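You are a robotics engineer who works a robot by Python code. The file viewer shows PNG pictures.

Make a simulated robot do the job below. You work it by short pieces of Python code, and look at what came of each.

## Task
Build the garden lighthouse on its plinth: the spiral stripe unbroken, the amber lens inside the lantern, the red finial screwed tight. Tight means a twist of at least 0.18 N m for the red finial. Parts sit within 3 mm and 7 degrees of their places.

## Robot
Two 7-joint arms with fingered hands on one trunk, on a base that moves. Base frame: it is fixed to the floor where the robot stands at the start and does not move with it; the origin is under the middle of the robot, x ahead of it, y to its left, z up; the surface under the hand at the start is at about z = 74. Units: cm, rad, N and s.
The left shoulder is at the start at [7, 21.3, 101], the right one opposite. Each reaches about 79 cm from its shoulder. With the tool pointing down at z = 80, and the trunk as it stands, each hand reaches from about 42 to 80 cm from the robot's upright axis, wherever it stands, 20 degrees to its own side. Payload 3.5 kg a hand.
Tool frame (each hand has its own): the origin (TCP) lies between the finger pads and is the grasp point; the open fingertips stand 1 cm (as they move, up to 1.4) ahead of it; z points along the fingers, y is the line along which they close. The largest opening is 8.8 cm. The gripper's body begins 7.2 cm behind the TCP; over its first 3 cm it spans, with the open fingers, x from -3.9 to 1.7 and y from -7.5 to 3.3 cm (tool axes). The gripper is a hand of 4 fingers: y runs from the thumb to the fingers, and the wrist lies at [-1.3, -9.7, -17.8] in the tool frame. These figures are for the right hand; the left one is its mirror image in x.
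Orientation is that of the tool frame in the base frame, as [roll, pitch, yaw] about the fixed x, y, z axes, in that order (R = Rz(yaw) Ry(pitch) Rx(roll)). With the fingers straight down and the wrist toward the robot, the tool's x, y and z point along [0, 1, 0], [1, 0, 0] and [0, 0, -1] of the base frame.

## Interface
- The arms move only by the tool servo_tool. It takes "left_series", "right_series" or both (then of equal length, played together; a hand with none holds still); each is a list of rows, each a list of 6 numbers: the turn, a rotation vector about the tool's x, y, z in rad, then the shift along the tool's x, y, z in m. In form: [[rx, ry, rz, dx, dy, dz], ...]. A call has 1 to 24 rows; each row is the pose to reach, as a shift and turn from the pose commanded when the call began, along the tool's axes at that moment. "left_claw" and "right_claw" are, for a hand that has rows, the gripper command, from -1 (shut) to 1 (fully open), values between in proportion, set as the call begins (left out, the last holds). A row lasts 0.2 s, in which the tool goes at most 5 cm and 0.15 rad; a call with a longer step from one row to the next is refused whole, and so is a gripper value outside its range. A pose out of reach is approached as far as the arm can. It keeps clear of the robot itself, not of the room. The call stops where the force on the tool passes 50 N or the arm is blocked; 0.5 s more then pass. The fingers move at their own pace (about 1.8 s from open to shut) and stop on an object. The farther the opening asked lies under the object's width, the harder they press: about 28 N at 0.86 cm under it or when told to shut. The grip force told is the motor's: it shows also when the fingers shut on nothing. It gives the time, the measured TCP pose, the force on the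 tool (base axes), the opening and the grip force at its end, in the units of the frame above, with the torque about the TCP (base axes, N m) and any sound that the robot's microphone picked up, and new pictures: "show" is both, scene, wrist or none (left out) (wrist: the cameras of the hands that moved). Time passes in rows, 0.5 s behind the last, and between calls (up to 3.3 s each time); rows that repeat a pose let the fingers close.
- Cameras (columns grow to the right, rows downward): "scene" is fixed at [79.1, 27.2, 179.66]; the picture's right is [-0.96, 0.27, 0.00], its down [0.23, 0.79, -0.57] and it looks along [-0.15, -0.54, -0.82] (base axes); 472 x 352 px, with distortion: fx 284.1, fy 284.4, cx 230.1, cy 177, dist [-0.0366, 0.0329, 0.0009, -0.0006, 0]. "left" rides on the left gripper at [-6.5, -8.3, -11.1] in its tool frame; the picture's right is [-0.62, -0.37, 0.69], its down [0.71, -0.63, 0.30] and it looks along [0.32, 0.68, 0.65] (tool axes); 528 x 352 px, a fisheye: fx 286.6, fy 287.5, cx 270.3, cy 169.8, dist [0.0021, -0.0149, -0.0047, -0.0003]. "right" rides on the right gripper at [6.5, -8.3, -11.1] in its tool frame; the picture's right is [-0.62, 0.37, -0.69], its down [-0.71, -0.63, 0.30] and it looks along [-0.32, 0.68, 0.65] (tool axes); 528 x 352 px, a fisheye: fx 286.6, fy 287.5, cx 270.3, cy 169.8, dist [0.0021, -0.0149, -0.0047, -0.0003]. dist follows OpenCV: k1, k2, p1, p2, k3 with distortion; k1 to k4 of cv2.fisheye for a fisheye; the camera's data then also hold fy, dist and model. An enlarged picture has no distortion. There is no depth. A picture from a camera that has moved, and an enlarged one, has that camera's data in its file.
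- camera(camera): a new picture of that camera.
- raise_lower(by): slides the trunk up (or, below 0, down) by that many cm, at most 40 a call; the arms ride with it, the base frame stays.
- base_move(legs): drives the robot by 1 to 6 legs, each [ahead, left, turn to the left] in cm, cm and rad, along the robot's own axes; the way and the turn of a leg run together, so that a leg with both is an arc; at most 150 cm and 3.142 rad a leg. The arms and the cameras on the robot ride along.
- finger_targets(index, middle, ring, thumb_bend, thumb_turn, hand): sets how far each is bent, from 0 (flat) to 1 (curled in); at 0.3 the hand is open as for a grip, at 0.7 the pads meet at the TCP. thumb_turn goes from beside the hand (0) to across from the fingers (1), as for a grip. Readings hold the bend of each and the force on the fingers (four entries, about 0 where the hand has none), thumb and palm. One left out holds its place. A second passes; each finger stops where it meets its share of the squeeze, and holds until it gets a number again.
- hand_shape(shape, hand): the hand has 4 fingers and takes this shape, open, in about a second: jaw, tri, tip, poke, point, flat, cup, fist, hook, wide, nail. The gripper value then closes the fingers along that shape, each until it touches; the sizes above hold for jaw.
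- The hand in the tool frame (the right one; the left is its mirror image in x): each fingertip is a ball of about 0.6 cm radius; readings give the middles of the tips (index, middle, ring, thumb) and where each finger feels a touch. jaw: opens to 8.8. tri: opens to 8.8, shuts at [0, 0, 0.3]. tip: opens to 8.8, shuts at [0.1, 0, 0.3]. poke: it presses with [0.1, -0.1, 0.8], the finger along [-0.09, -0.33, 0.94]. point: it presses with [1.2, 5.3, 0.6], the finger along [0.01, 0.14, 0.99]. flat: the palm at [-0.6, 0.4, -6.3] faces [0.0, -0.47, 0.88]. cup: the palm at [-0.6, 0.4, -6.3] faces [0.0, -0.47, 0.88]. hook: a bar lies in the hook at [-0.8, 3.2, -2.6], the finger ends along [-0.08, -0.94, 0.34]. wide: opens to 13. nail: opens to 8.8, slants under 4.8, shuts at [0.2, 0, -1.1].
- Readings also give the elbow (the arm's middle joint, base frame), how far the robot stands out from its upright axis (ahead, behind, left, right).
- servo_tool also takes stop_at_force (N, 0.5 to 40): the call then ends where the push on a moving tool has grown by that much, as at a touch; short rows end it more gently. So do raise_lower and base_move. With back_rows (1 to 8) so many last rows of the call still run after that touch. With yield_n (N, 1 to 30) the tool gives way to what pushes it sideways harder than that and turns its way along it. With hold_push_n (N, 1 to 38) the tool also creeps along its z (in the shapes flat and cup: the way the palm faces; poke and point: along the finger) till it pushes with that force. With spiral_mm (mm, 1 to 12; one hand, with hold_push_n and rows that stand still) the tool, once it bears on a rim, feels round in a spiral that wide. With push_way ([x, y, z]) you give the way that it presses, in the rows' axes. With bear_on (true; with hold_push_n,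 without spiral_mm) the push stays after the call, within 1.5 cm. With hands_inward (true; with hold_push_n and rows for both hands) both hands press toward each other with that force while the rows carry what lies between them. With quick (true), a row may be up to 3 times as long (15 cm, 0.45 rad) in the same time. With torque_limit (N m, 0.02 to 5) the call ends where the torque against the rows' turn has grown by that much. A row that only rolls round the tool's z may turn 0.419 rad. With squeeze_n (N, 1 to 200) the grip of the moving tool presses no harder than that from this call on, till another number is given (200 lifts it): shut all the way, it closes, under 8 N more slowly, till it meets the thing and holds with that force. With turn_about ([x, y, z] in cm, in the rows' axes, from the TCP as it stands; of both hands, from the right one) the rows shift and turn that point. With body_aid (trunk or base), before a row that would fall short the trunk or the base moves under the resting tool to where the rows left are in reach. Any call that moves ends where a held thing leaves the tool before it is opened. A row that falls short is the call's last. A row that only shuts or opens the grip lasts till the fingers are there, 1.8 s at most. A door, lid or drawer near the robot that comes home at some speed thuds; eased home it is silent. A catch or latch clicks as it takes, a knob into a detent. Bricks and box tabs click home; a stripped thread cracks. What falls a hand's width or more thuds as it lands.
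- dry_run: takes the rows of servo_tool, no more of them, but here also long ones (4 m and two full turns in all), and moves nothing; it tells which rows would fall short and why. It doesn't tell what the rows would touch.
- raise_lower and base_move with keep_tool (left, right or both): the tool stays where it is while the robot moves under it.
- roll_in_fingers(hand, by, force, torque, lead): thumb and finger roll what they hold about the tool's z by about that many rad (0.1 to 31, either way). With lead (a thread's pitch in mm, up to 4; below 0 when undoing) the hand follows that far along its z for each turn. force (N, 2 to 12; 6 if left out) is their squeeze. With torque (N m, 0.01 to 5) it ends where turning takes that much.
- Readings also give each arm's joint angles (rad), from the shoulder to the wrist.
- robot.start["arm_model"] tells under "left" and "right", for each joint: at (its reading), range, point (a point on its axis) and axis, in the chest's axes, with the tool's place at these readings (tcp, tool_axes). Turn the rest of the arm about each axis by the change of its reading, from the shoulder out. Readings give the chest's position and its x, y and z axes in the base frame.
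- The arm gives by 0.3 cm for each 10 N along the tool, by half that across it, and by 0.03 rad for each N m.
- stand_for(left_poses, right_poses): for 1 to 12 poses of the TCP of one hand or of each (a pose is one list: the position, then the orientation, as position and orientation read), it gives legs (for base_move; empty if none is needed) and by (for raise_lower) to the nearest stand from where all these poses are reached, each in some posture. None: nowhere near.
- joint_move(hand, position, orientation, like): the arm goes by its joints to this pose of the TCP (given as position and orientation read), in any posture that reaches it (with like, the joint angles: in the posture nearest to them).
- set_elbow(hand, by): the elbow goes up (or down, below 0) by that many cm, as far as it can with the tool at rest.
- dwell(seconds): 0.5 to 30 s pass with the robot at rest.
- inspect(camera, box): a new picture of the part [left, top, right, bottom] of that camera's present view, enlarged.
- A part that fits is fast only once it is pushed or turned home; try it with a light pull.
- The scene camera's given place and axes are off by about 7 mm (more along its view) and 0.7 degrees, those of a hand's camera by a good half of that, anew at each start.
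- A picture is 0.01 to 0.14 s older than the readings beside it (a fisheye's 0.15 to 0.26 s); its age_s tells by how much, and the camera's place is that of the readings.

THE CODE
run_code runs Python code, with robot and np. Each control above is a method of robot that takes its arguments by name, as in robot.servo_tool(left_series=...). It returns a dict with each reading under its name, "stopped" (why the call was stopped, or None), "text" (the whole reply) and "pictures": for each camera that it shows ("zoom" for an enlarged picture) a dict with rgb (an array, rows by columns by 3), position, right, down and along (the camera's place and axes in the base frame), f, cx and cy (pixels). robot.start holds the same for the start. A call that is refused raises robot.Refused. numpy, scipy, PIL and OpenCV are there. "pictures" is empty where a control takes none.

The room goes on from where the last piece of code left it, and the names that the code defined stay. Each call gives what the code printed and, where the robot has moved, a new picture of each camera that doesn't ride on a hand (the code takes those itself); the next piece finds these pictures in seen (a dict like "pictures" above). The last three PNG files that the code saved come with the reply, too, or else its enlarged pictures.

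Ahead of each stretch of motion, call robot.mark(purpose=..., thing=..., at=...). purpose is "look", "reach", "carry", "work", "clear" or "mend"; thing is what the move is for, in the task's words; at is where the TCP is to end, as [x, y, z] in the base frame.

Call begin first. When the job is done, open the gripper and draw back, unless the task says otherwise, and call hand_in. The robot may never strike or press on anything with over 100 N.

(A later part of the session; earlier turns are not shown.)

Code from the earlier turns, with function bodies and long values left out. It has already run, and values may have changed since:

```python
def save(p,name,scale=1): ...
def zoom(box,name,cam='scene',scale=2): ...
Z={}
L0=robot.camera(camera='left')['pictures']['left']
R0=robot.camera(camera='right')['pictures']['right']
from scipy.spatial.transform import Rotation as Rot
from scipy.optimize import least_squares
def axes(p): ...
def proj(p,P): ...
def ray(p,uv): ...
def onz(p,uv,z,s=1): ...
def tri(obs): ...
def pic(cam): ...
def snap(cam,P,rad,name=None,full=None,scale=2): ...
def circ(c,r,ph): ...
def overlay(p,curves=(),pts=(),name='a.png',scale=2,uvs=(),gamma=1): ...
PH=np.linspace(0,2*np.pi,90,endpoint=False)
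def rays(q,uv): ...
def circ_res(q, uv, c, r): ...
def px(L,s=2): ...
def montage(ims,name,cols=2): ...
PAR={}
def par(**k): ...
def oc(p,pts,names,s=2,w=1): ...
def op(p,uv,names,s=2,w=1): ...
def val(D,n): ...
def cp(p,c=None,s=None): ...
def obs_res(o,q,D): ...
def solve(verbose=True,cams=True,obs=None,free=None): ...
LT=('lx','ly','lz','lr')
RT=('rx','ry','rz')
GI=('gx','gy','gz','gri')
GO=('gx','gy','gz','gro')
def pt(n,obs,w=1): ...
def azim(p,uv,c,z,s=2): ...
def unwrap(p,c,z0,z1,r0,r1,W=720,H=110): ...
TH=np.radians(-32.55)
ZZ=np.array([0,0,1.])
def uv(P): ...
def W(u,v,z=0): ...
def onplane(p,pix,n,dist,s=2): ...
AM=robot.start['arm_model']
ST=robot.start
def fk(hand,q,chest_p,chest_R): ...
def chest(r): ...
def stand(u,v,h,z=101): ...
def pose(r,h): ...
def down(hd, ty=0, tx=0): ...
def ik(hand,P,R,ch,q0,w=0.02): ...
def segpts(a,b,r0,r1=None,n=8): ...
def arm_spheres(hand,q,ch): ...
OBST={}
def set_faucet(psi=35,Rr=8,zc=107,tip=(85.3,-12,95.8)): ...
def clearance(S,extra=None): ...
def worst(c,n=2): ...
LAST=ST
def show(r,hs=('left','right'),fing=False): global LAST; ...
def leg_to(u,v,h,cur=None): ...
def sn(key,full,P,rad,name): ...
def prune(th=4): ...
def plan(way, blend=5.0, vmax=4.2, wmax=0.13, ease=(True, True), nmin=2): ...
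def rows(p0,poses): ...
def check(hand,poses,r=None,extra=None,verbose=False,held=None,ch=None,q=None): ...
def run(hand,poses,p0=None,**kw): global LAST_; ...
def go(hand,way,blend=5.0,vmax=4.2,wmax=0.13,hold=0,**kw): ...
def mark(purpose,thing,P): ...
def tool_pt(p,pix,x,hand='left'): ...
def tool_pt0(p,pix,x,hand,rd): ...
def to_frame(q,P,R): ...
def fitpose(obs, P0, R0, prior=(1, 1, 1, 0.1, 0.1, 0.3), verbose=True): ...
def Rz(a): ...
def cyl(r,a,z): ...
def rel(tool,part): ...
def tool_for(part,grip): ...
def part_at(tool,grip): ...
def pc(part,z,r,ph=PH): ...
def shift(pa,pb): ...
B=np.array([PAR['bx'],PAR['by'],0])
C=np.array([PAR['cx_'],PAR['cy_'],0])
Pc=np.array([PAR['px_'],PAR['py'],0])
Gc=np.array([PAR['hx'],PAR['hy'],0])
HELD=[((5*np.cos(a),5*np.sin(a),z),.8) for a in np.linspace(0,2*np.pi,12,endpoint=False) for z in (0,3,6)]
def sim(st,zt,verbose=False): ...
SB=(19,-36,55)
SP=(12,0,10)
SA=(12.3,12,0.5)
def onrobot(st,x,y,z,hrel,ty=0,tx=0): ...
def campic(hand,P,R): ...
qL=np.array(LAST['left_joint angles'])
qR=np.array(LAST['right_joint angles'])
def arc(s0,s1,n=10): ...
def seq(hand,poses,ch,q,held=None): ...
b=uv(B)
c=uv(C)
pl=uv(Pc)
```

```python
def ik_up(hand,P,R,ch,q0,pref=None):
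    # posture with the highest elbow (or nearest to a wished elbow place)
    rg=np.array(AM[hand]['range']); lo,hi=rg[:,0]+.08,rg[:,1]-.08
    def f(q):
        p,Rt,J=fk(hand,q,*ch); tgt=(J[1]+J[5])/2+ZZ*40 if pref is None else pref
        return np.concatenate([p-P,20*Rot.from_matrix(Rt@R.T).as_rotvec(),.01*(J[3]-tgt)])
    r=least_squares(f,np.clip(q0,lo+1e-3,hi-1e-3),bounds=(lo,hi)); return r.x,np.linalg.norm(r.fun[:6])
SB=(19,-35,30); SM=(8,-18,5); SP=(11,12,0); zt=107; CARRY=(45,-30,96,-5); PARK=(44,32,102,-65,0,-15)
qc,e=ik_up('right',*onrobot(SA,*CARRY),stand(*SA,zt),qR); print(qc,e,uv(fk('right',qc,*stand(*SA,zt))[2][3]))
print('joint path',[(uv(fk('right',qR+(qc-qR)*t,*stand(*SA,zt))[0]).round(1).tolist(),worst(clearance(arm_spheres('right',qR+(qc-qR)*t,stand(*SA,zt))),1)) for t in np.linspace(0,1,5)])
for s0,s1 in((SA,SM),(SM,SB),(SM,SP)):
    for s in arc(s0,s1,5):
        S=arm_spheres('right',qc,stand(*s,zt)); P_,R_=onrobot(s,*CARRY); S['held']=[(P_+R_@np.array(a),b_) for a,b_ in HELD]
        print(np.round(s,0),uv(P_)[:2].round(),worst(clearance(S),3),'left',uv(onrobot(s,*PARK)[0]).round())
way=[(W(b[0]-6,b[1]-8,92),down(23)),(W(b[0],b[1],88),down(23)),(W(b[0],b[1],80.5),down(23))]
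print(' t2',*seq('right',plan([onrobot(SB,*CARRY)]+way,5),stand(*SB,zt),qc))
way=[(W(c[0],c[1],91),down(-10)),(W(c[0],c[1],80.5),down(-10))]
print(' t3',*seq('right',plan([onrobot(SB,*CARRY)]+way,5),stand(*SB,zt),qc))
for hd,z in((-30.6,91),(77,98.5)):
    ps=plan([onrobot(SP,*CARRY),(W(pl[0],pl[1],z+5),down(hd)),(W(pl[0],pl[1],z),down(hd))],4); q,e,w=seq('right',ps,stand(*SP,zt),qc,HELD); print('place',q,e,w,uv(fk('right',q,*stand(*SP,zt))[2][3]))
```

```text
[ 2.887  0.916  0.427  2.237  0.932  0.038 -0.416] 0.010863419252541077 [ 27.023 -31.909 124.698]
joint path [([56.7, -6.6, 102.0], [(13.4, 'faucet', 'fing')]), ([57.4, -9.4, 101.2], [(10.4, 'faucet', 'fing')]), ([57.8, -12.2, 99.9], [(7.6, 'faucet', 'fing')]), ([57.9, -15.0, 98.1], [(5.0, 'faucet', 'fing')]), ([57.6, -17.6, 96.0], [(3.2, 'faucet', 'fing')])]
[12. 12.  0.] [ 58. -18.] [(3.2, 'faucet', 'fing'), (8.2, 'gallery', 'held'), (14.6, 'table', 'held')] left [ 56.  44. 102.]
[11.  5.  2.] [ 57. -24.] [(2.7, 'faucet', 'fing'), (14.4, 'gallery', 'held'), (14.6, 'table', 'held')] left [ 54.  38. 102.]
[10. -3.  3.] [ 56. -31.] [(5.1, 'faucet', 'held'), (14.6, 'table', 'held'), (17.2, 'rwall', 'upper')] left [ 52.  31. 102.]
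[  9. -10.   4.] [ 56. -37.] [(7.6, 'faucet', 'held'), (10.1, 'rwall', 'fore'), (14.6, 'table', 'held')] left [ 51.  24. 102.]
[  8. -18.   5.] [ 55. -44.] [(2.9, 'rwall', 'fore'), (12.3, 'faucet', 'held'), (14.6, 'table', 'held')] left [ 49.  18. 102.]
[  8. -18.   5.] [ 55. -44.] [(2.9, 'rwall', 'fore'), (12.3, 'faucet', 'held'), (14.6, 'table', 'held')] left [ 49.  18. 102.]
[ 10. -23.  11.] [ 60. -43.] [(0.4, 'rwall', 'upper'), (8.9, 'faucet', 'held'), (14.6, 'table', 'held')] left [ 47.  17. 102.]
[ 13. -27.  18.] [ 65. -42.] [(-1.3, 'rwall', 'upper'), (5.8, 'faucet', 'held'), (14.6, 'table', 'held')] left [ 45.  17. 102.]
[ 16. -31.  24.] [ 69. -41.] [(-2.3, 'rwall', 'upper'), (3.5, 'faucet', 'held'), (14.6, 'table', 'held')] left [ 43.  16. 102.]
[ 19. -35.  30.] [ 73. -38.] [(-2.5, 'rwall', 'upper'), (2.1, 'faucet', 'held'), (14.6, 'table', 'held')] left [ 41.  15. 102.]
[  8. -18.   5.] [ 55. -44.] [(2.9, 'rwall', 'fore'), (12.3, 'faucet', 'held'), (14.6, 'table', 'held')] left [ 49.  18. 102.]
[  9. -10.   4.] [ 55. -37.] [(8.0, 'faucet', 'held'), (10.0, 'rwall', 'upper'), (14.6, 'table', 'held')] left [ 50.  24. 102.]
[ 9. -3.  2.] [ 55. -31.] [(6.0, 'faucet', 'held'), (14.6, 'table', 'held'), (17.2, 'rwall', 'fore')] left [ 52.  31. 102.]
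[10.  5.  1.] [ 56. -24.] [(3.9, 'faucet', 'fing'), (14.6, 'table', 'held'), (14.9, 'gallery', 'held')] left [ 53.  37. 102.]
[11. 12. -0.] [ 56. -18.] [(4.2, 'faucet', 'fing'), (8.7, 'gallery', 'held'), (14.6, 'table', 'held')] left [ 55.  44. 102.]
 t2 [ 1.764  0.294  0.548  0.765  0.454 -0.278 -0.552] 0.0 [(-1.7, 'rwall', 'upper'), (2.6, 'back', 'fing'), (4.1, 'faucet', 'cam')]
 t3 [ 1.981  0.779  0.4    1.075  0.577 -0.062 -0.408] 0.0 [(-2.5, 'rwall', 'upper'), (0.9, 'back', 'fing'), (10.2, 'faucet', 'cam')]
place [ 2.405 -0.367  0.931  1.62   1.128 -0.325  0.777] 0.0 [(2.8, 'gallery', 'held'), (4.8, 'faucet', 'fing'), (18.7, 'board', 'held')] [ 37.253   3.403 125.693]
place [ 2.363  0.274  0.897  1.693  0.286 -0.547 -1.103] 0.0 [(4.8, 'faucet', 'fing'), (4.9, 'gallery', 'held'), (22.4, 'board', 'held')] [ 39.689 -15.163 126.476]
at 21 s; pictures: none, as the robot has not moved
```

```python
def trial(SB,SM,SP,zt,CARRY,full=False):
    qc,e=ik_up('right',*onrobot(SA,*CARRY),stand(*SA,zt),[2.6,.2,0,2,0,0,0]); J=fk('right',qc,*stand(0,0,0,zt))[2]
    best={}
    for s0,s1 in((SM,SB),(SM,SP)):
        for s in arc(s0,s1,7):
            S=arm_spheres('right',qc,stand(*s,zt)); P_,R_=onrobot(s,*CARRY); S['held']=[(P_+R_@np.array(a),b_) for a,b_ in HELD]
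            for k,v in clearance(S).items():
                if k!='table' and(k not in best or v[0]<best[k][0]): best[k]=v
    print('==',SB,SM,SP,zt,CARRY,qc,round(e,2),'elbow',uv(J[3]).round(),worst(best,3),'hand@B',uv(onrobot(SB,*CARRY)[0]).round())
    if full:
        way=[(W(b[0]-6,b[1]-8,91),down(23)),(W(b[0],b[1],88),down(23)),(W(b[0],b[1],80.5),down(23))]
        print(' t2',*seq('right',plan([onrobot(SB,*CARRY)]+way,5),stand(*SB,zt),qc))
        way=[(W(c[0],c[1],91),down(-10)),(W(c[0],c[1],80.5),down(-10))]
        print(' t3',*seq('right',plan([onrobot(SB,*CARRY)]+way,5),stand(*SB,zt),qc))
        for hd,z in((-30.6,91),(77,98.5)):
            ps=plan([onrobot(SP,*CARRY),(W(56,-14,z+6),down(hd/4)),(W(pl[0],pl[1],z+5),down(hd)),(W(pl[0],pl[1],z),down(hd))],4); q,e,w=seq('right',ps,stand(*SP,zt),qc,HELD); print(' place',q,e,w,uv(fk('right',q,*stand(*SP,zt))[2][3]))
    return qc
trial((19,-36,30),(6,-18,5),(9,12,0),108,(47,-32,92,-5),True)
trial((19,-37,30),(4,-20,5),(7,12,0),108,(49,-32,92,-5),True)
trial((19,-37,27),(5,-20,3),(8,12,0),110,(48,-30,92,-5),True);
```

```text
== (19, -36, 30) (6, -18, 5) (9, 12, 0) 108 (47, -32, 92, -5) [ 2.733  0.147 -0.37   2.186 -0.2    0.097 -0.259] 0.0 elbow [ 21. -27. 134.] [(2.9, 'faucet', 'fing'), (9.9, 'gallery', 'held'), (12.0, 'rwall', 'upper')] hand@B [ 76. -40.  92.]
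 t2 [ 1.78   0.093 -0.099  0.769 -0.059 -0.365  0.076] 0.0 [(2.6, 'back', 'fing'), (4.1, 'faucet', 'cam'), (10.9, 'board', 'cam')]
 t3 [ 1.981  0.43  -0.301  1.128  0.024 -0.186  0.214] 0.0 [(0.9, 'back', 'fing'), (11.1, 'faucet', 'cam'), (12.0, 'rwall', 'upper')]
 place [ 2.375 -0.401  0.849  1.548  1.065 -0.337  0.75 ] 0.0 [(3.6, 'faucet', 'fing'), (3.6, 'gallery', 'held'), (18.7, 'board', 'held')] [ 35.666   4.165 125.7  ]
 place [ 2.534 -0.2    0.128  1.558 -0.761 -0.477 -0.583] 0.0 [(3.6, 'faucet', 'fing'), (9.0, 'gallery', 'held'), (22.4, 'board', 'held')] [ 34.832  -3.126 130.13 ]
== (19, -37, 30) (4, -20, 5) (7, 12, 0) 108 (49, -32, 92, -5) [ 2.692  0.151 -0.34   2.109 -0.183  0.065 -0.23 ] 0.0 elbow [ 22. -27. 133.] [(2.9, 'faucet', 'fing'), (9.9, 'gallery', 'held'), (11.0, 'rwall', 'upper')] hand@B [ 77. -40.  92.]
 t2 [ 1.756  0.079 -0.088  0.72  -0.044 -0.392  0.082] 0.0 [(2.6, 'back', 'fing'), (4.1, 'faucet', 'cam'), (10.9, 'board', 'cam')]
 t3 [ 1.978  0.414 -0.285  1.128  0.042 -0.188  0.223] 0.0 [(0.9, 'back', 'fing'), (11.0, 'faucet', 'cam'), (11.0, 'rwall', 'upper')]
 place [ 2.32  -0.401  0.825  1.449  1.086 -0.336  0.671] 0.0 [(3.6, 'faucet', 'fing'), (3.6, 'gallery', 'held'), (18.7, 'board', 'held')] [ 34.643   4.122 124.586]
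 place [ 2.466 -0.126  0.22   1.472 -0.635 -0.561 -0.639] 0.0 [(3.6, 'faucet', 'fing'), (9.0, 'gallery', 'held'), (22.4, 'board', 'held')] [ 34.485  -5.032 129.095]
== (19, -37, 27) (5, -20, 3) (8, 12, 0) 110 (48, -30, 92, -5) [ 2.661  0.137 -0.286  2.175 -0.15   0.162 -0.2  ] 0.0 elbow [ 23. -26. 135.] [(3.1, 'faucet', 'fing'), (7.9, 'gallery', 'held'), (10.2, 'rwall', 'upper')] hand@B [ 75. -42.  92.]
 t2 [ 1.604  0.031 -0.052  0.476 -0.021 -0.484  0.07 ] 0.0 [(2.6, 'back', 'fing'), (4.1, 'faucet', 'cam'), (10.2, 'rwall', 'upper')]
 t3 [ 1.882  0.366 -0.224  1.032  0.055 -0.205  0.237] 0.0 [(0.9, 'back', 'fing'), (10.2, 'rwall', 'upper'), (12.0, 'faucet', 'cam')]
 place [ 2.283 -0.401  0.842  1.493  1.1   -0.28   0.72 ] 0.0 [(3.4, 'gallery', 'held'), (4.4, 'faucet', 'fing'), (18.7, 'board', 'held')] [ 36.209   4.152 125.832]
 place [ 2.464 -0.128  0.23   1.548 -0.599 -0.496 -0.689] 0.0 [(4.4, 'faucet', 'fing'), (7.6, 'gallery', 'held'), (22.4, 'board', 'held')] [ 35.498  -4.933 131.062]
at 21 s; pictures: none, as the robot has not moved
```

```python
SB=(19,-36,30); SM=(6,-18,5); SP=(9,16,0); CARRY=(47,-32,92,-5)
Ppark,Rpark=onrobot(SA,*PARK)
mark('clear','bottom tower section',Ppark)
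r=robot.servo_tool(left_series=[[0,0,0,0,0,0]],left_claw=1); show(r,('left',),True)
assert r['left_gripper_width']>12.3
r=robot.raise_lower(by=7); show(r)
ps=plan([pose(LAST,'left'),(pose(LAST,'left')[0]+ZZ*6,pose(LAST,'left')[1]),(Ppark,Rpark)],5); check('left',ps)
print(robot.dry_run(left_series=rows(pose(LAST,'left'),ps))['text'])
r=run('left',ps)
L7=pic('left'); L7['st']='left7'; save(L7,'a.png',2)
S7=pic('scene'); S7['st']='scene0'; sn('S7',S7,Pc+ZZ*80,9,'b.png');
```

```text
t 23.3 stopped: None base [12.315 12.025] 0.5 chest z 100.98 {}
  left uv [57.932 14.864 83.91 ] hd -39.4 z [ 0.02   0.013 -1.   ] F [-0.3, 0.3, 0.3] M [0.01, -0.01, 0.02] w 12.95 grip 0.1 q [2.67, -0.136, 0.267, 2.135, -0.218, 0.101, -0.356] elb [ 34.703  28.415 125.65 ]
   tips [[-0.6, 6.99, -1.16], [0.86, 7.11, -1.08], [2.27, 7.25, -1.44], [-0.06, -7.13, -1.32]] bend [0.14, 0.15, 0.12, 0.0, 1.0] ff [0.0, 0.1, 0.0, 0.1, 0.0, 0.1] {}
t 24.7 stopped: None base [12.315 12.025] 0.5 chest z 107.99 {}
  left uv [57.976 15.094 90.63 ] hd -39.5 z [ 0.018  0.015 -1.   ] F [0.0, 1.0, -0.1] M [-0.03, 0.01, 0.01] w 12.99 grip 0.0 q [2.669, -0.136, 0.267, 2.135, -0.216, 0.105, -0.36] elb [ 34.583  28.658 132.78 ]
  right uv [ 56.775  -7.039 102.71 ] hd 0.4 z [-0.004  0.001 -1.   ] F [-0.4, 0.2, 0.4] M [-0.02, 0.0, -0.01] w 8.75 grip 0.1 q [2.965, 0.511, 0.55, 2.25, 0.745, -0.18, -0.096] elb [ 26.263 -22.374 133.48 ]
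ik err 0.00 q end [ 2.943  0.701 -0.437  1.763 -0.654 -0.916 -1.226] [(15.5, 'gallery', 'fing'), (16.2, 'table', 'fing'), (21.0, 'board', 'fing'), (28.2, 'faucet', 'fing'), (41.0, 'back', 'fing')]
every row is in reach
left fingertips at the last pose, as now bent (base frame): [[69.7, 0.9, 105.2], [71.1, 0.6, 105.1], [72.5, 0.5, 105.4], [71.9, 14.4, 101.5]]
t 27.9 stopped: None base [12.315 12.025] 0.5 chest z 107.78 {}
  left uv [ 56.025  44.338 102.09 ] hd -64.3 z [ 0.109 -0.234 -0.966] F [0.1, -0.1, 0.6] M [-0.03, 0.01, 0.01] w 12.99 grip 0.1 q [2.885, 0.609, -0.525, 1.749, -0.876, -0.869, -1.119] elb [ 27.388  51.269 129.71 ]
   tips [[-0.6, 6.99, -1.16], [0.86, 7.11, -1.08], [2.27, 7.25, -1.44], [-0.06, -7.13, -1.32]] bend [0.13, 0.15, 0.12, 0.0, 1.0] ff [0.0, 0.0, 0.0, 0.0, 0.0, 0.0] {}
at 28 s; pictures: scene, a.png, b.png
```

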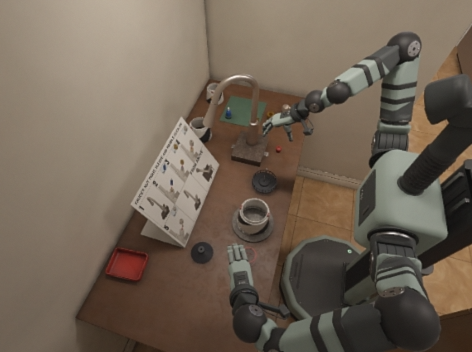

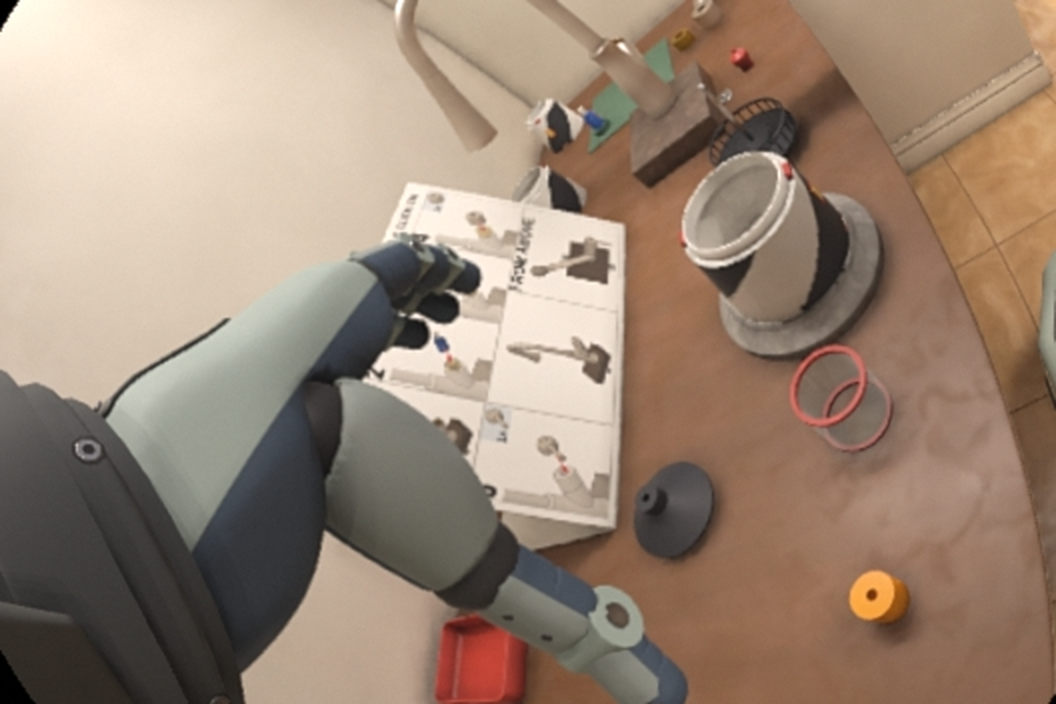

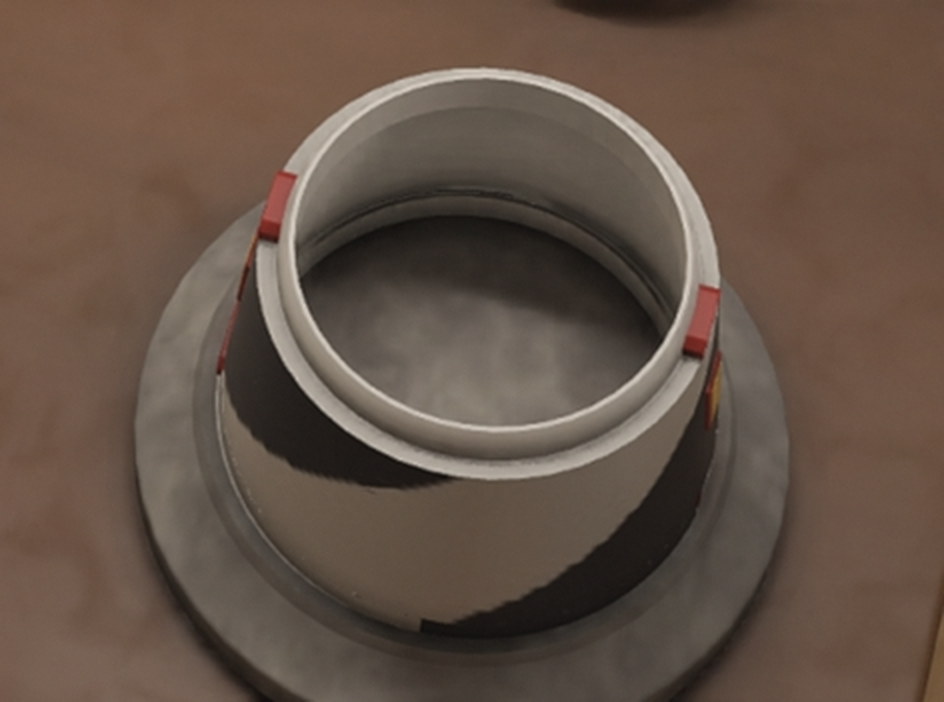

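```python
D=PAR
sn('L7_t1',L7,Pc+ZZ*81,11,'a.png')
sn('L7_far',L7,W(88,-45,80),17,'b.png')
sn('L7_near',L7,W(62,38,76),15,'c.png');
```

```text
at 28 s; pictures: a.png, b.png, c.png
```

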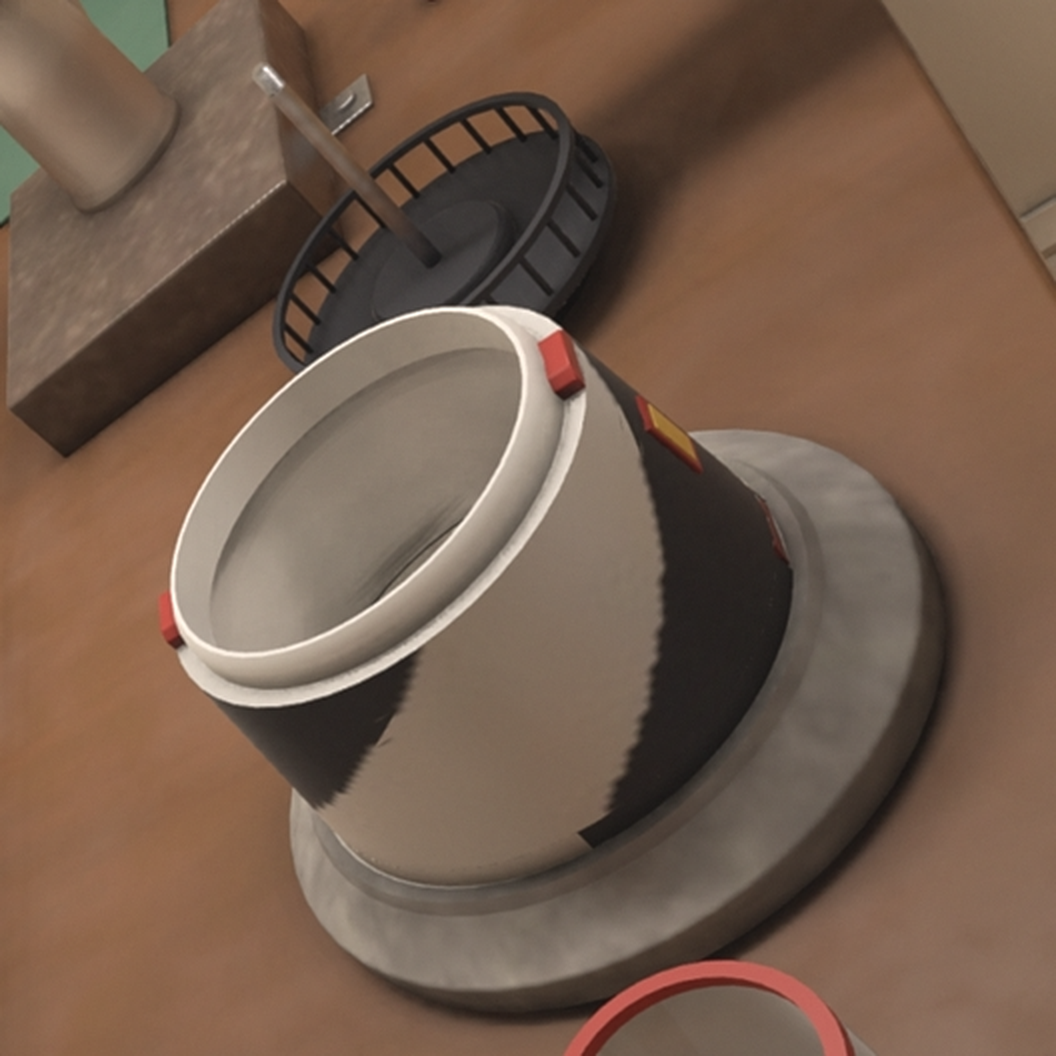

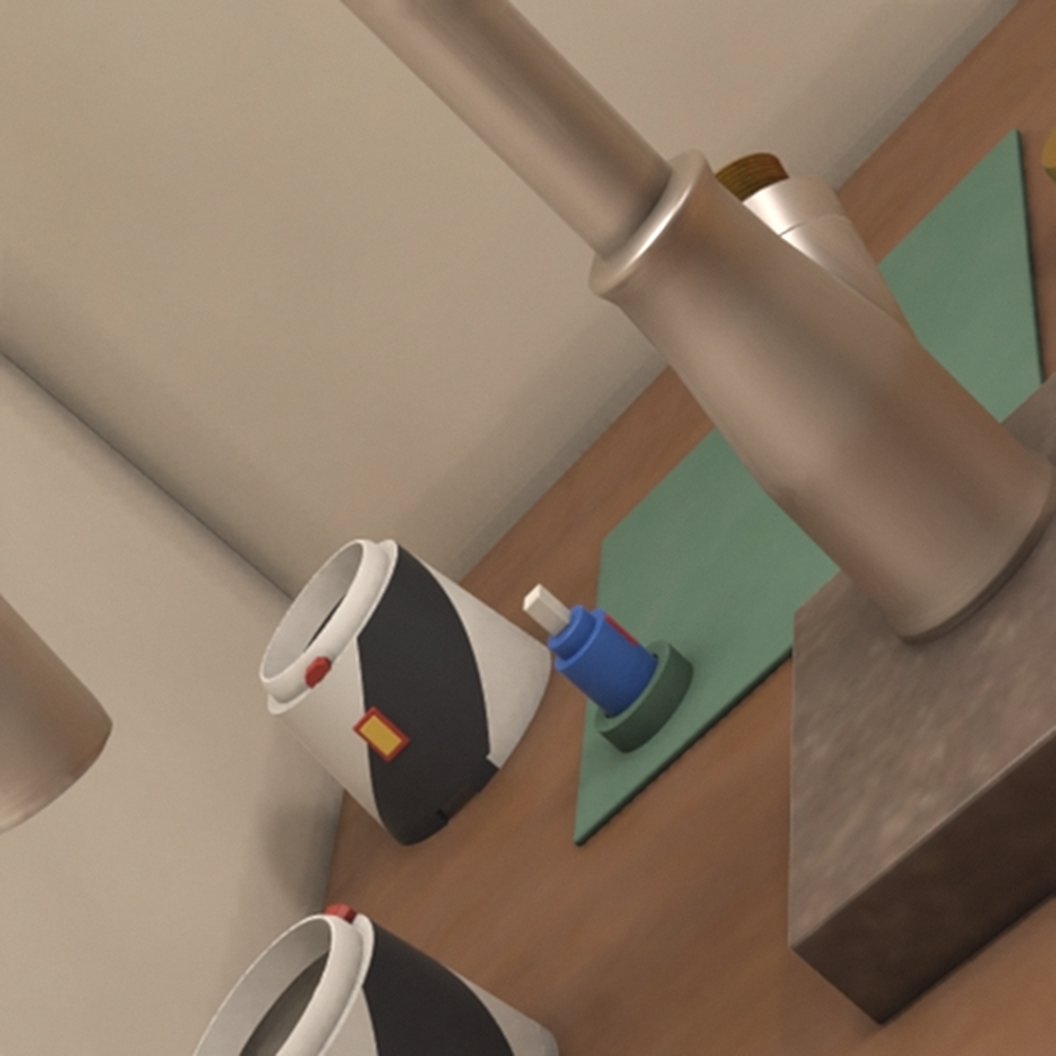

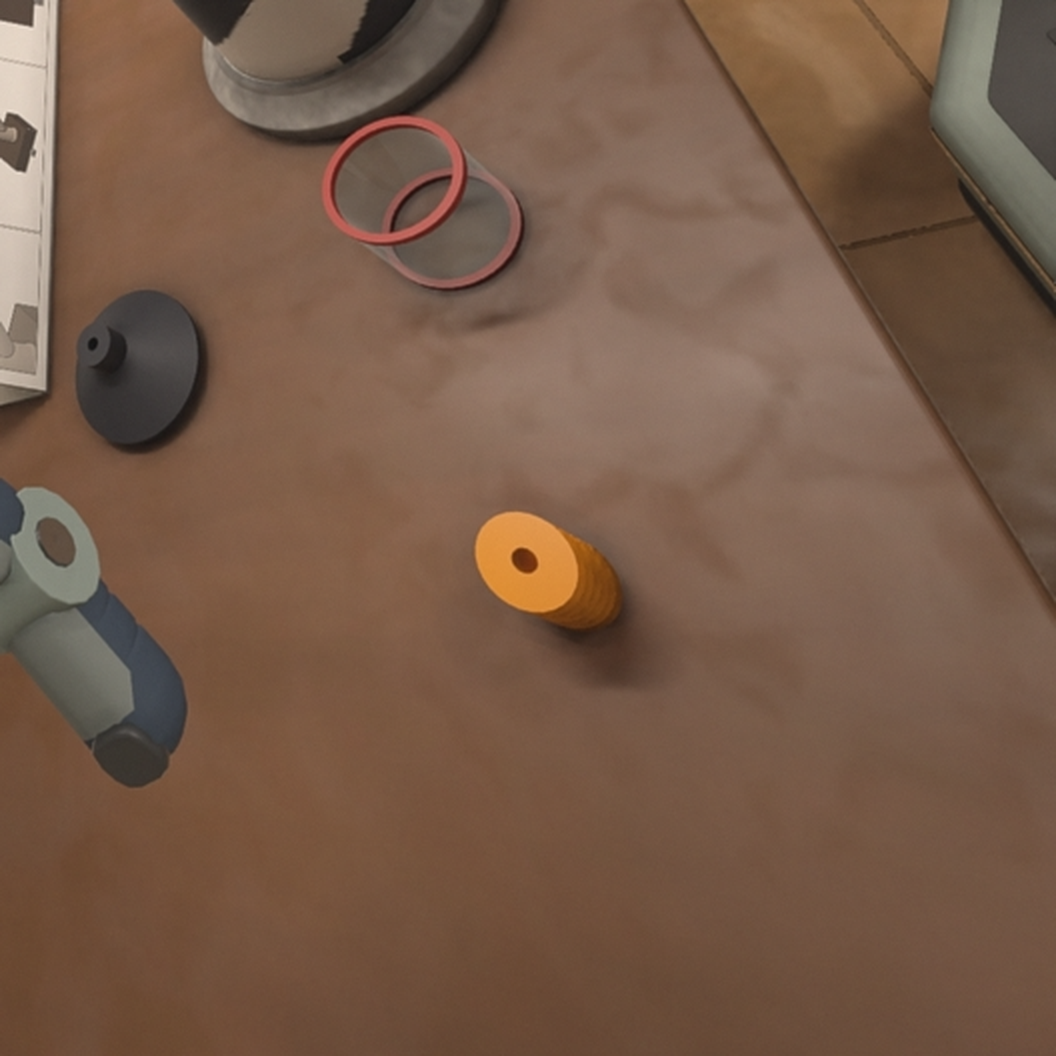

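```python
p=Z['L7_near']
op(p,(525,560),LT[:3]); op(p,(92.5,345),RT); oc(p,[(475,548),(513,511),(578,578),(540,613)],LT)
oc(p,[(322,185),(402,116),(467,170)],GO); oc(p,[(335,190),(385,234),(453,168)],GI)
p=Z['L7_far']
oc(p,[(264,675),(300,598),(362,541),(363,560),(340,612),(272,682)],('cx_','cy_','cz','cri'))
oc(p,[(275,713),(320,685),(360,632),(395,560)],('cx_','cy_','cs','cro'))
oc(p,[(410,844),(500,768),(535,715),(551,665)],('cx_','cy_','T','cR'))
op(p,(789,944),('fb2x','fb2y','fb2z'))
p=Z['L7_t1']; op(p,(264,73),('rodx','rody','rodz')); op(p,(288,180),('fb1x','fb1y','fb1z'))
par(t1x=PAR['px_'],t1y=PAR['py'])
T1I=('t1x','t1y','ps+az-T','ari'); T1O=('t1x','t1y','ps+as_-T','aro')
oc(p,[(173,590),(200,500),(300,382),(455,310),(523,375),(490,480),(380,602),(245,653),(190,635)],T1I)
oc(p,[(210,696),(270,707),(400,661),(520,555),(575,450)],T1O)
oc(Z['S7'],[(295,260),(350,130),(480,78),(620,129),(686,255),(630,384),(505,427),(360,377)],T1I)
oc(Z['S7'],[(257,270),(320,402),(500,479),(620,447),(690,375),(480,67),(340,112)],T1O)
oc(p,[(430,1000),(540,1014),(780,914),(900,775),(945,640)],('px_','py','T','pR'))
r=solve(verbose=False); prune(); r=solve()
B=np.array([PAR['bx'],PAR['by'],0]); C=np.array([PAR['cx_'],PAR['cy_'],0]); Pc=np.array([PAR['px_'],PAR['py'],0]); Gc=np.array([PAR['hx'],PAR['hy'],0]); T1=np.array([PAR['t1x'],PAR['t1y'],0])
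print(uv(B),uv(C),uv(Pc),uv(T1),uv(Gc))
p=Z['L7_far']
print('cartridge',uv(tri([(cp(p),(536,593),2),(cp(Z['fau']),(418,352),2)])[0]))
print('valve top',uv(tri([(cp(p),(750,168),2),(cp(Z['fau']),(655,440),2)])[0]))
# wall corner: vertical line seen from two cameras
da=ray(cp(p),px((150,480))); db=ray(cp(Z['fau']),px((256,40))); oa=cp(p)['position']; ob=cp(Z['fau'])['position']
t=np.linalg.solve(np.stack([da[:2],-db[:2]],1),(ob-oa)[:2]); print('wall corner',uv(oa+t[0]*da))
print('table back',uv(onz(cp(p),(335,850),PAR['T'],2)),'right',uv(onz(cp(p),(600,437),PAR['T'],2)))
print('t3 key',azim(p,(318,668),C,PAR['cz']-.35),azim(p,(382,735),C,PAR['T']+4.4),'t2 key',azim(p,(342,910),B,PAR['az']-.35))
```

```text
T 74.16±0.08; lx 71.32±0.04; ly 7.31±0.04; lz 77.69±0.08; lr 1.46±0.01; lh 0.38±0.01; gx 64.07±0.04; gy -4.59±0.04; gz 79.56±0.08; gri 2.48±0.01; gro 2.87±0.01; rx 80.08±0.05; ry -11.72±0.05; rz 78.29±0.08; rr 1.19±0.01; rh 0.38±0.02; rR 4.29±0.01; rZ 74.98±0.08; px_ 57.61±0.04; py -18.39±0.04; pz 78.11±0.08; pri 5.48±0.01; pR 8.40±0.02; ax 94.65±0.06; ay -0.02±0.05; az 82.58±0.08; ari 4.71±0.01; aR 6.37±0.02; aro 5.58±0.01; as_ 81.60±0.08; winx 88.65±0.06; winy 0.20±0.05; winz 78.55±0.09; rodx 46.98±0.05; rody -34.90±0.06; rodz 85.89±0.09; fb1x 45.56±0.06; fb1y -44.53±0.08; fb1z 77.85±0.08; fb2x 57.12±0.06; fb2y -51.98±0.08; fb2z 77.86±0.08; bx 67.64±0.08; by -71.60±0.10; bz 82.58±0.08; bri 3.97±0.02; bR 5.62±0.03; bro 4.76±0.02; bs 81.53±0.08; cx_ 54.19±0.10; cy_ -96.22±0.15; cz 82.57±0.08; cri 3.18±0.02; cR 4.82±0.02; cro 3.96±0.03; cs 81.63±0.08; hx 46.98±0.05; hy -34.90±0.06; hz 77.89±0.08; hro 5.34±0.01; hd 76.02±0.09; hb 2.31±0.01; hbz 76.72±0.09; hdR 5.45±0.02; fx 33.96±0.07; fy -51.10±0.09; fr0 1.10±0.03; fr1 1.40±0.02; fz1 76.51±0.10; fzt 77.79±0.11; ps 77.19±0.08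; pro 6.36±0.01; bc1x 86.12±0.09; bc1y -15.51±0.06; bc1z 74.51±0.11; bc2x 75.95±0.08; bc2y -58.71±0.10; bc2z 100.54±0.10; t1x 57.53±0.04; t1y -18.31±0.05
scene [-4.237  6.753  0.789] [-0.154  0.492 -0.415] sd [1.016 1.202 0.985 0.137 0.123 0.112]
left [-3.788 -4.39  -1.729] [-0.019 -0.187 -0.612] sd [1.023 0.942 0.965 0.061 0.045 0.058]
right [ 7.552 -2.065 -5.927] [ 0.017  0.085 -0.008] sd [1.395 1.243 1.13  0.072 0.06  0.072]
bad left0 ('ax', 'ay', 'az', 'ari') [-1.2  0.6 -2.9 -2.5  0.3 -2.9]
bad right0 ('bx', 'by', 'bs', 'bro') [ 1.1 -3.4 -0.9]
bad scene0 ('hx', 'hy', 'hz', 'hro') [-0.3  2.9 -1.   3.6 -0.1]
bad right1 ('fx', 'fy', 'fzt') [-4.7  1.5 -0.2]
bad left7 ('gx', 'gy', 'gz', 'gro') [-1.2 -1.6 -4.1]
[ 95.54  -23.962   0.   ] [ 97.453 -51.951   0.   ] [58.456 15.499  0.   ] [58.346 15.519  0.   ] [58.374 -4.141  0.   ]
cartridge [ 85.828 -40.506  80.504]
valve top [ 68.356 -29.199  88.277]
wall corner [107.27  -70.708  86.857]
table back [106.573 -54.447  74.161] right [ 90.994 -68.092  74.161]
t3 key (65.3, 4.52) (59.5, 4.44) t2 key (-174.1, 4.51)
at 28 s; pictures: none, as the robot has not moved
```

```python
OBST['faucet']=OBST['faucet'][:-4]+[(W(*p_),r_) for p_,r_ in segpts((69,-26,82),(68.4,-29,87.3),2.2,1.8,4)]
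OBST['cart']=[(W(85.8,-40.5,z),1.8) for z in (76,78,79)]
OBST['tower']=[(T1+circ((0,0,z),5.3,[a])[0],.6) for a in np.linspace(0,6.28,16) for z in (80,85)]
SA=(12.315,12.025,0.5); C0=(44,-32,92,-5); Pq,Rq=onrobot(SA,*C0); ch=chest(LAST); qR=np.array(LAST['right_joint angles'])
qc,e=ik_up('right',Pq,Rq,ch,[2.6,.2,0,2,0,0,0]); print(qc,e,uv(fk('right',qc,*ch)[2][3]))
for t in np.linspace(0,1,6): print(uv(fk('right',qR+(qc-qR)*t,*ch)[0]).round(1),worst(clearance(arm_spheres('right',qR+(qc-qR)*t,ch)),2))
mark('reach','middle tower section',B+ZZ*80.3)
r=robot.joint_move(hand='right',position=list(map(float,Pq)),orientation=list(map(float,Rot.from_matrix(Rq).as_euler('xyz'))),like=list(map(float,qc))); show(r)
q=np.array(r['right_joint angles']); ql=np.array(r['left_joint angles']); zt=r['chest position'][2]
for s0,s1 in((SA,SM),(SM,SB)):
    for s in arc(s0,s1,5): print(np.round(s),worst(clearance(arm_spheres('right',q,stand(*s,zt))),3),worst(clearance(arm_spheres('left',ql,stand(*s,zt))),2))
```

```text
[ 2.802  0.134 -0.417  2.297 -0.228  0.134 -0.304] 0.000650528286475243 [ 31.761 -14.41  134.362]
[ 56.7  -6.8 102.7] [(13.2, 'faucet', 'fing'), (16.1, 'gallery', 'fing')]
[57.2 -8.4 98.7] [(11.6, 'faucet', 'fing'), (12.8, 'gallery', 'fing')]
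[ 57.3 -10.6  95.5] [(9.5, 'faucet', 'fing'), (11.0, 'gallery', 'fing')]
[ 57.1 -13.3  93.3] [(6.7, 'faucet', 'fing'), (11.3, 'gallery', 'fing')]
[ 56.8 -16.3  92.1] [(4.1, 'faucet', 'fing'), (13.2, 'gallery', 'fing')]
[ 56.6 -19.6  92. ] [(2.5, 'faucet', 'fing'), (16.2, 'table', 'fing')]
t 30.6 stopped: None base [12.315 12.025] 0.5 chest z 107.83 {}
  left uv [ 56.071  44.284 102.28 ] hd -64.3 z [ 0.109 -0.234 -0.966] F [0.8, 0.4, -0.8] M [-0.03, 0.02, 0.0] w 12.99 grip 0.1 q [2.882, 0.609, -0.525, 1.751, -0.874, -0.866, -1.122] elb [ 27.588  51.326 129.86 ]
  right uv [ 56.704 -19.529  91.97 ] hd -4.5 z [-0.004 -0.004 -1.   ] F [0.7, 0.1, -0.2] M [-0.02, -0.01, 0.0] w 8.75 grip 0.0 q [2.801, 0.134, -0.41, 2.3, -0.222, 0.138, -0.304] elb [ 31.681 -14.562 134.51 ]
[12. 12.  0.] [(2.6, 'faucet', 'fing'), (16.0, 'gallery', 'fing'), (16.3, 'table', 'fing')] [(24.6, 'tower', 'fing'), (25.9, 'table', 'fing')]
[11.  5.  2.] [(4.1, 'faucet', 'fing'), (16.3, 'table', 'fing'), (21.7, 'gallery', 'fing')] [(20.6, 'tower', 'fing'), (25.9, 'table', 'fing')]
[ 9. -3.  3.] [(6.5, 'faucet', 'fing'), (16.3, 'table', 'fing'), (25.4, 'cart', 'fing')] [(18.0, 'tower', 'fing'), (25.9, 'table', 'fing')]
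[  7. -10.   4.] [(11.1, 'faucet', 'fing'), (16.3, 'table', 'fing'), (24.2, 'rwall', 'wrist')] [(17.2, 'tower', 'fing'), (25.9, 'table', 'fing')]
[  6. -18.   5.] [(16.3, 'table', 'fing'), (16.7, 'faucet', 'fing'), (17.3, 'rwall', 'fore')] [(17.2, 'tower', 'fing'), (24.1, 'gallery', 'fing')]
[  6. -18.   5.] [(16.3, 'table', 'fing'), (16.7, 'faucet', 'fing'), (17.3, 'rwall', 'fore')] [(17.2, 'tower', 'fing'), (24.1, 'gallery', 'fing')]
[  8. -23.  11.] [(14.1, 'faucet', 'fing'), (16.1, 'rwall', 'fore'), (16.3, 'table', 'fing')] [(17.4, 'tower', 'fing'), (24.2, 'gallery', 'fing')]
[ 12. -28.  18.] [(12.2, 'faucet', 'fing'), (15.5, 'rwall', 'fore'), (16.3, 'table', 'fing')] [(17.7, 'tower', 'fing'), (24.3, 'gallery', 'fing')]
[ 15. -32.  24.] [(11.6, 'faucet', 'fing'), (14.1, 'cart', 'fing'), (14.2, 'rwall', 'upper')] [(18.0, 'tower', 'fing'), (24.4, 'gallery', 'fing')]
[ 19. -36.  30.] [(11.5, 'cart', 'fing'), (12.0, 'rwall', 'upper'), (12.2, 'faucet', 'fing')] [(18.4, 'tower', 'fing'), (24.4, 'gallery', 'fing')]
at 31 s; pictures: scene
```

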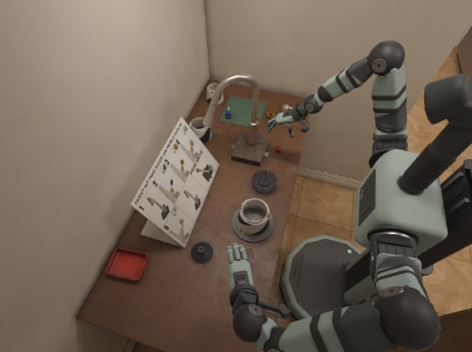

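```python
R2=pic('right'); R2['st']='right2'
sn('R2_gal',R2,Gc+ZZ*79,7,'a.png'); sn('R2_fin',R2,[PAR['fx'],PAR['fy'],76],3.5,'b.png')
def legs_via(*sts):
    cur=LAST['robot x, y, heading']; L=[]
    for s in sts:
        L.append(leg_to(*s,cur=cur)); cur=(*W(s[0],s[1])[:2],TH+np.radians(s[2]))
    return L
r=robot.base_move(legs=legs_via(SM,SB)); show(r)
R3=pic('right'); R3['st']='right3'; save(R3,'c.png',2)
```

```text
t 34.5 stopped: None base [ 18.652 -37.102] 29.0 chest z 108.0 {}
  left uv [ 41.827  12.272 102.18 ] hd -35.8 z [ 0.207 -0.152 -0.966] F [0.1, -0.4, -0.4] M [0.01, 0.0, -0.02] w 12.99 grip 0.0 q [2.882, 0.609, -0.524, 1.751, -0.874, -0.866, -1.122] elb [ 13.304   4.862 129.96 ]
  right uv [ 72.706 -43.576  91.99 ] hd 24.0 z [-0.004 -0.005 -1.   ] F [-0.3, 0.1, 0.0] M [-0.02, 0.01, -0.01] w 8.75 grip 0.1 q [2.801, 0.136, -0.412, 2.3, -0.222, 0.138, -0.305] elb [ 48.599 -51.158 134.47 ]
at 35 s; pictures: scene, a.png, b.png, c.png
```

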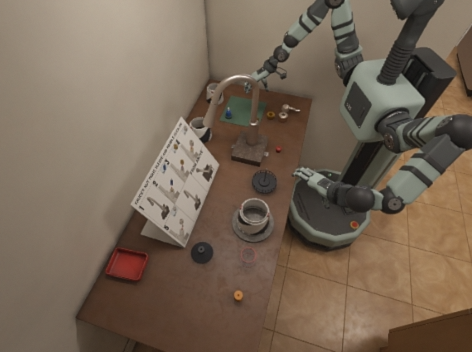

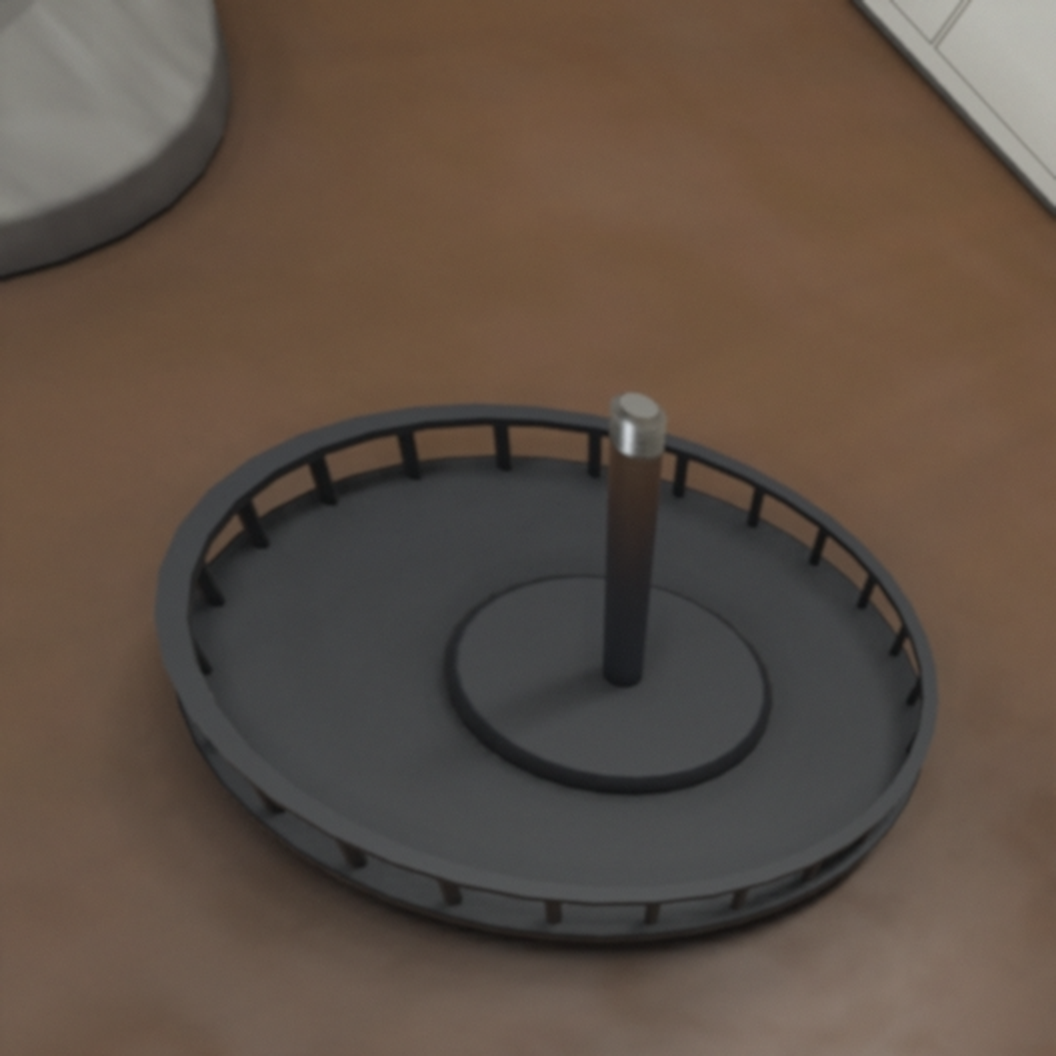

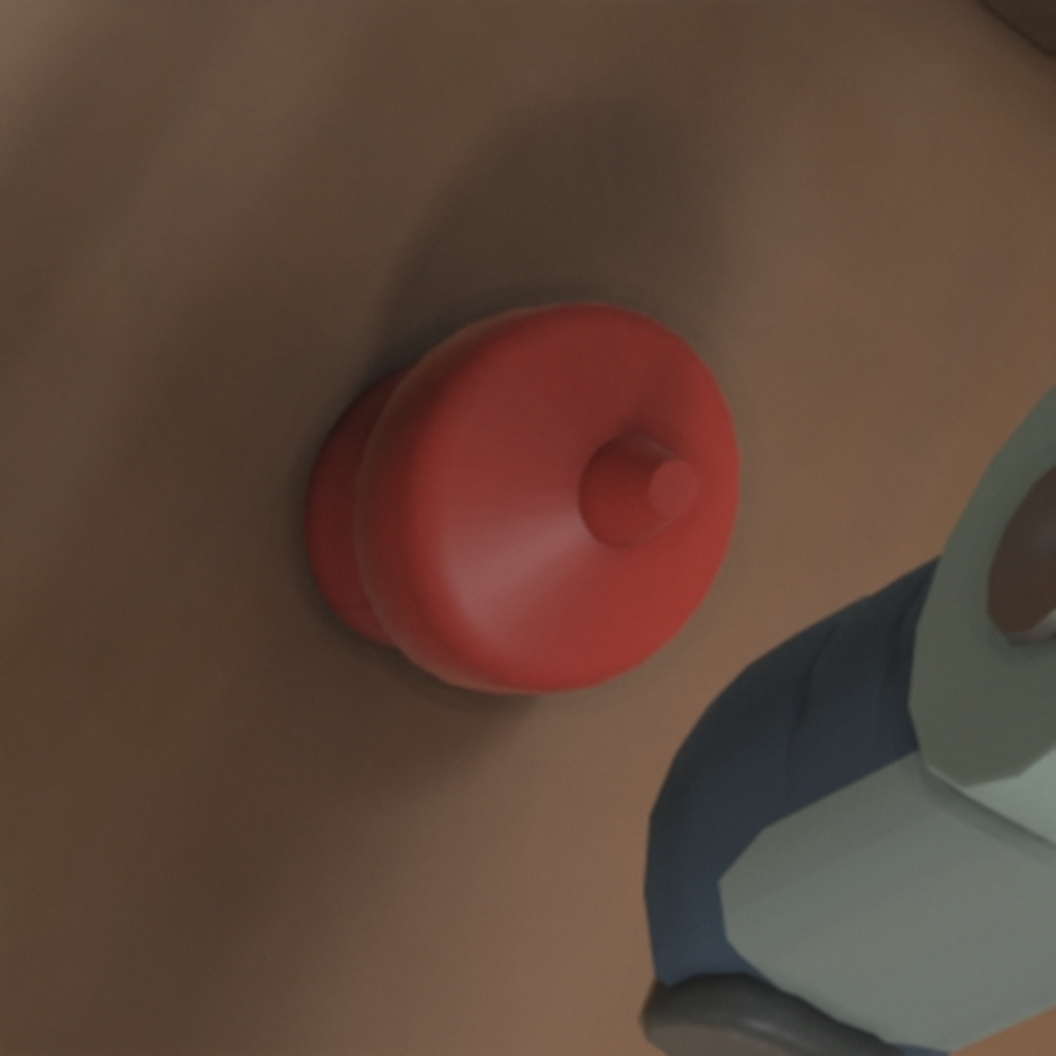

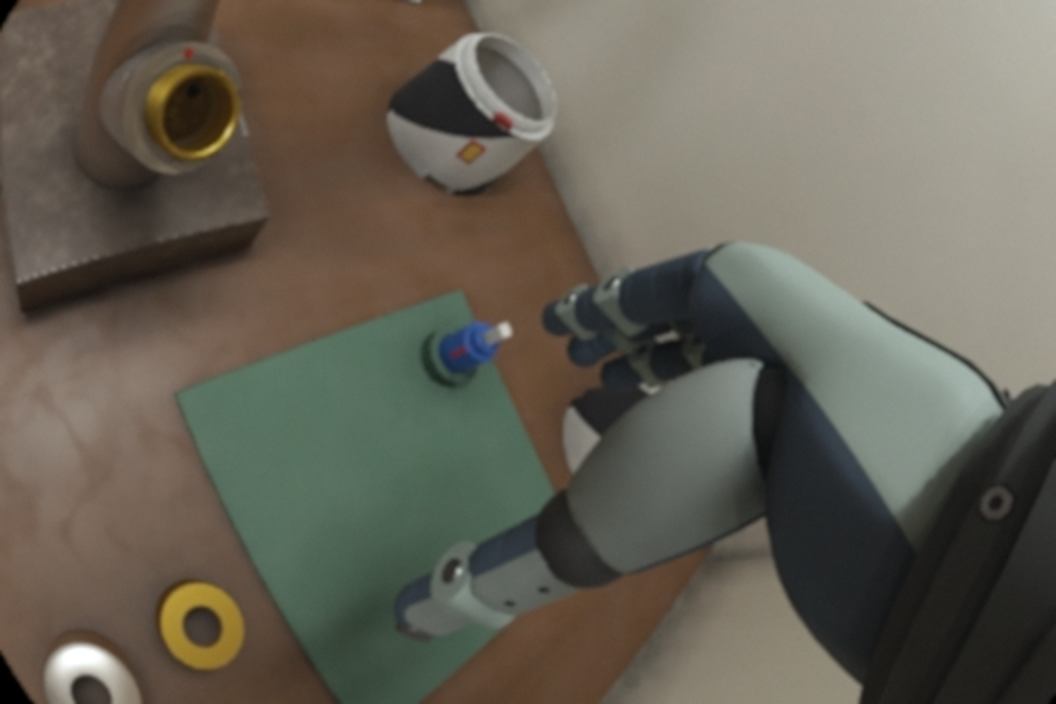

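```python
R3=pic('right'); R3['st']='right3'; L8=pic('left'); L8['st']='left8'
p=sn('R3_t2',R3,B+ZZ*79,7.5,None); overlay(p,[circ(B+ZZ*PAR['bs'],PAR['bro'],PH),circ(B+ZZ*PAR['T'],PAR['bR'],PH)],name='a.png')
p=sn('L8_gal',L8,Gc+ZZ*77,7,None); overlay(p,[circ(Gc+ZZ*PAR['hz'],PAR['hro'],PH)],name='b.png',gamma=.5)
save(L8,'c.png',2)
```

```text
at 35 s; pictures: a.png, b.png, c.png
```

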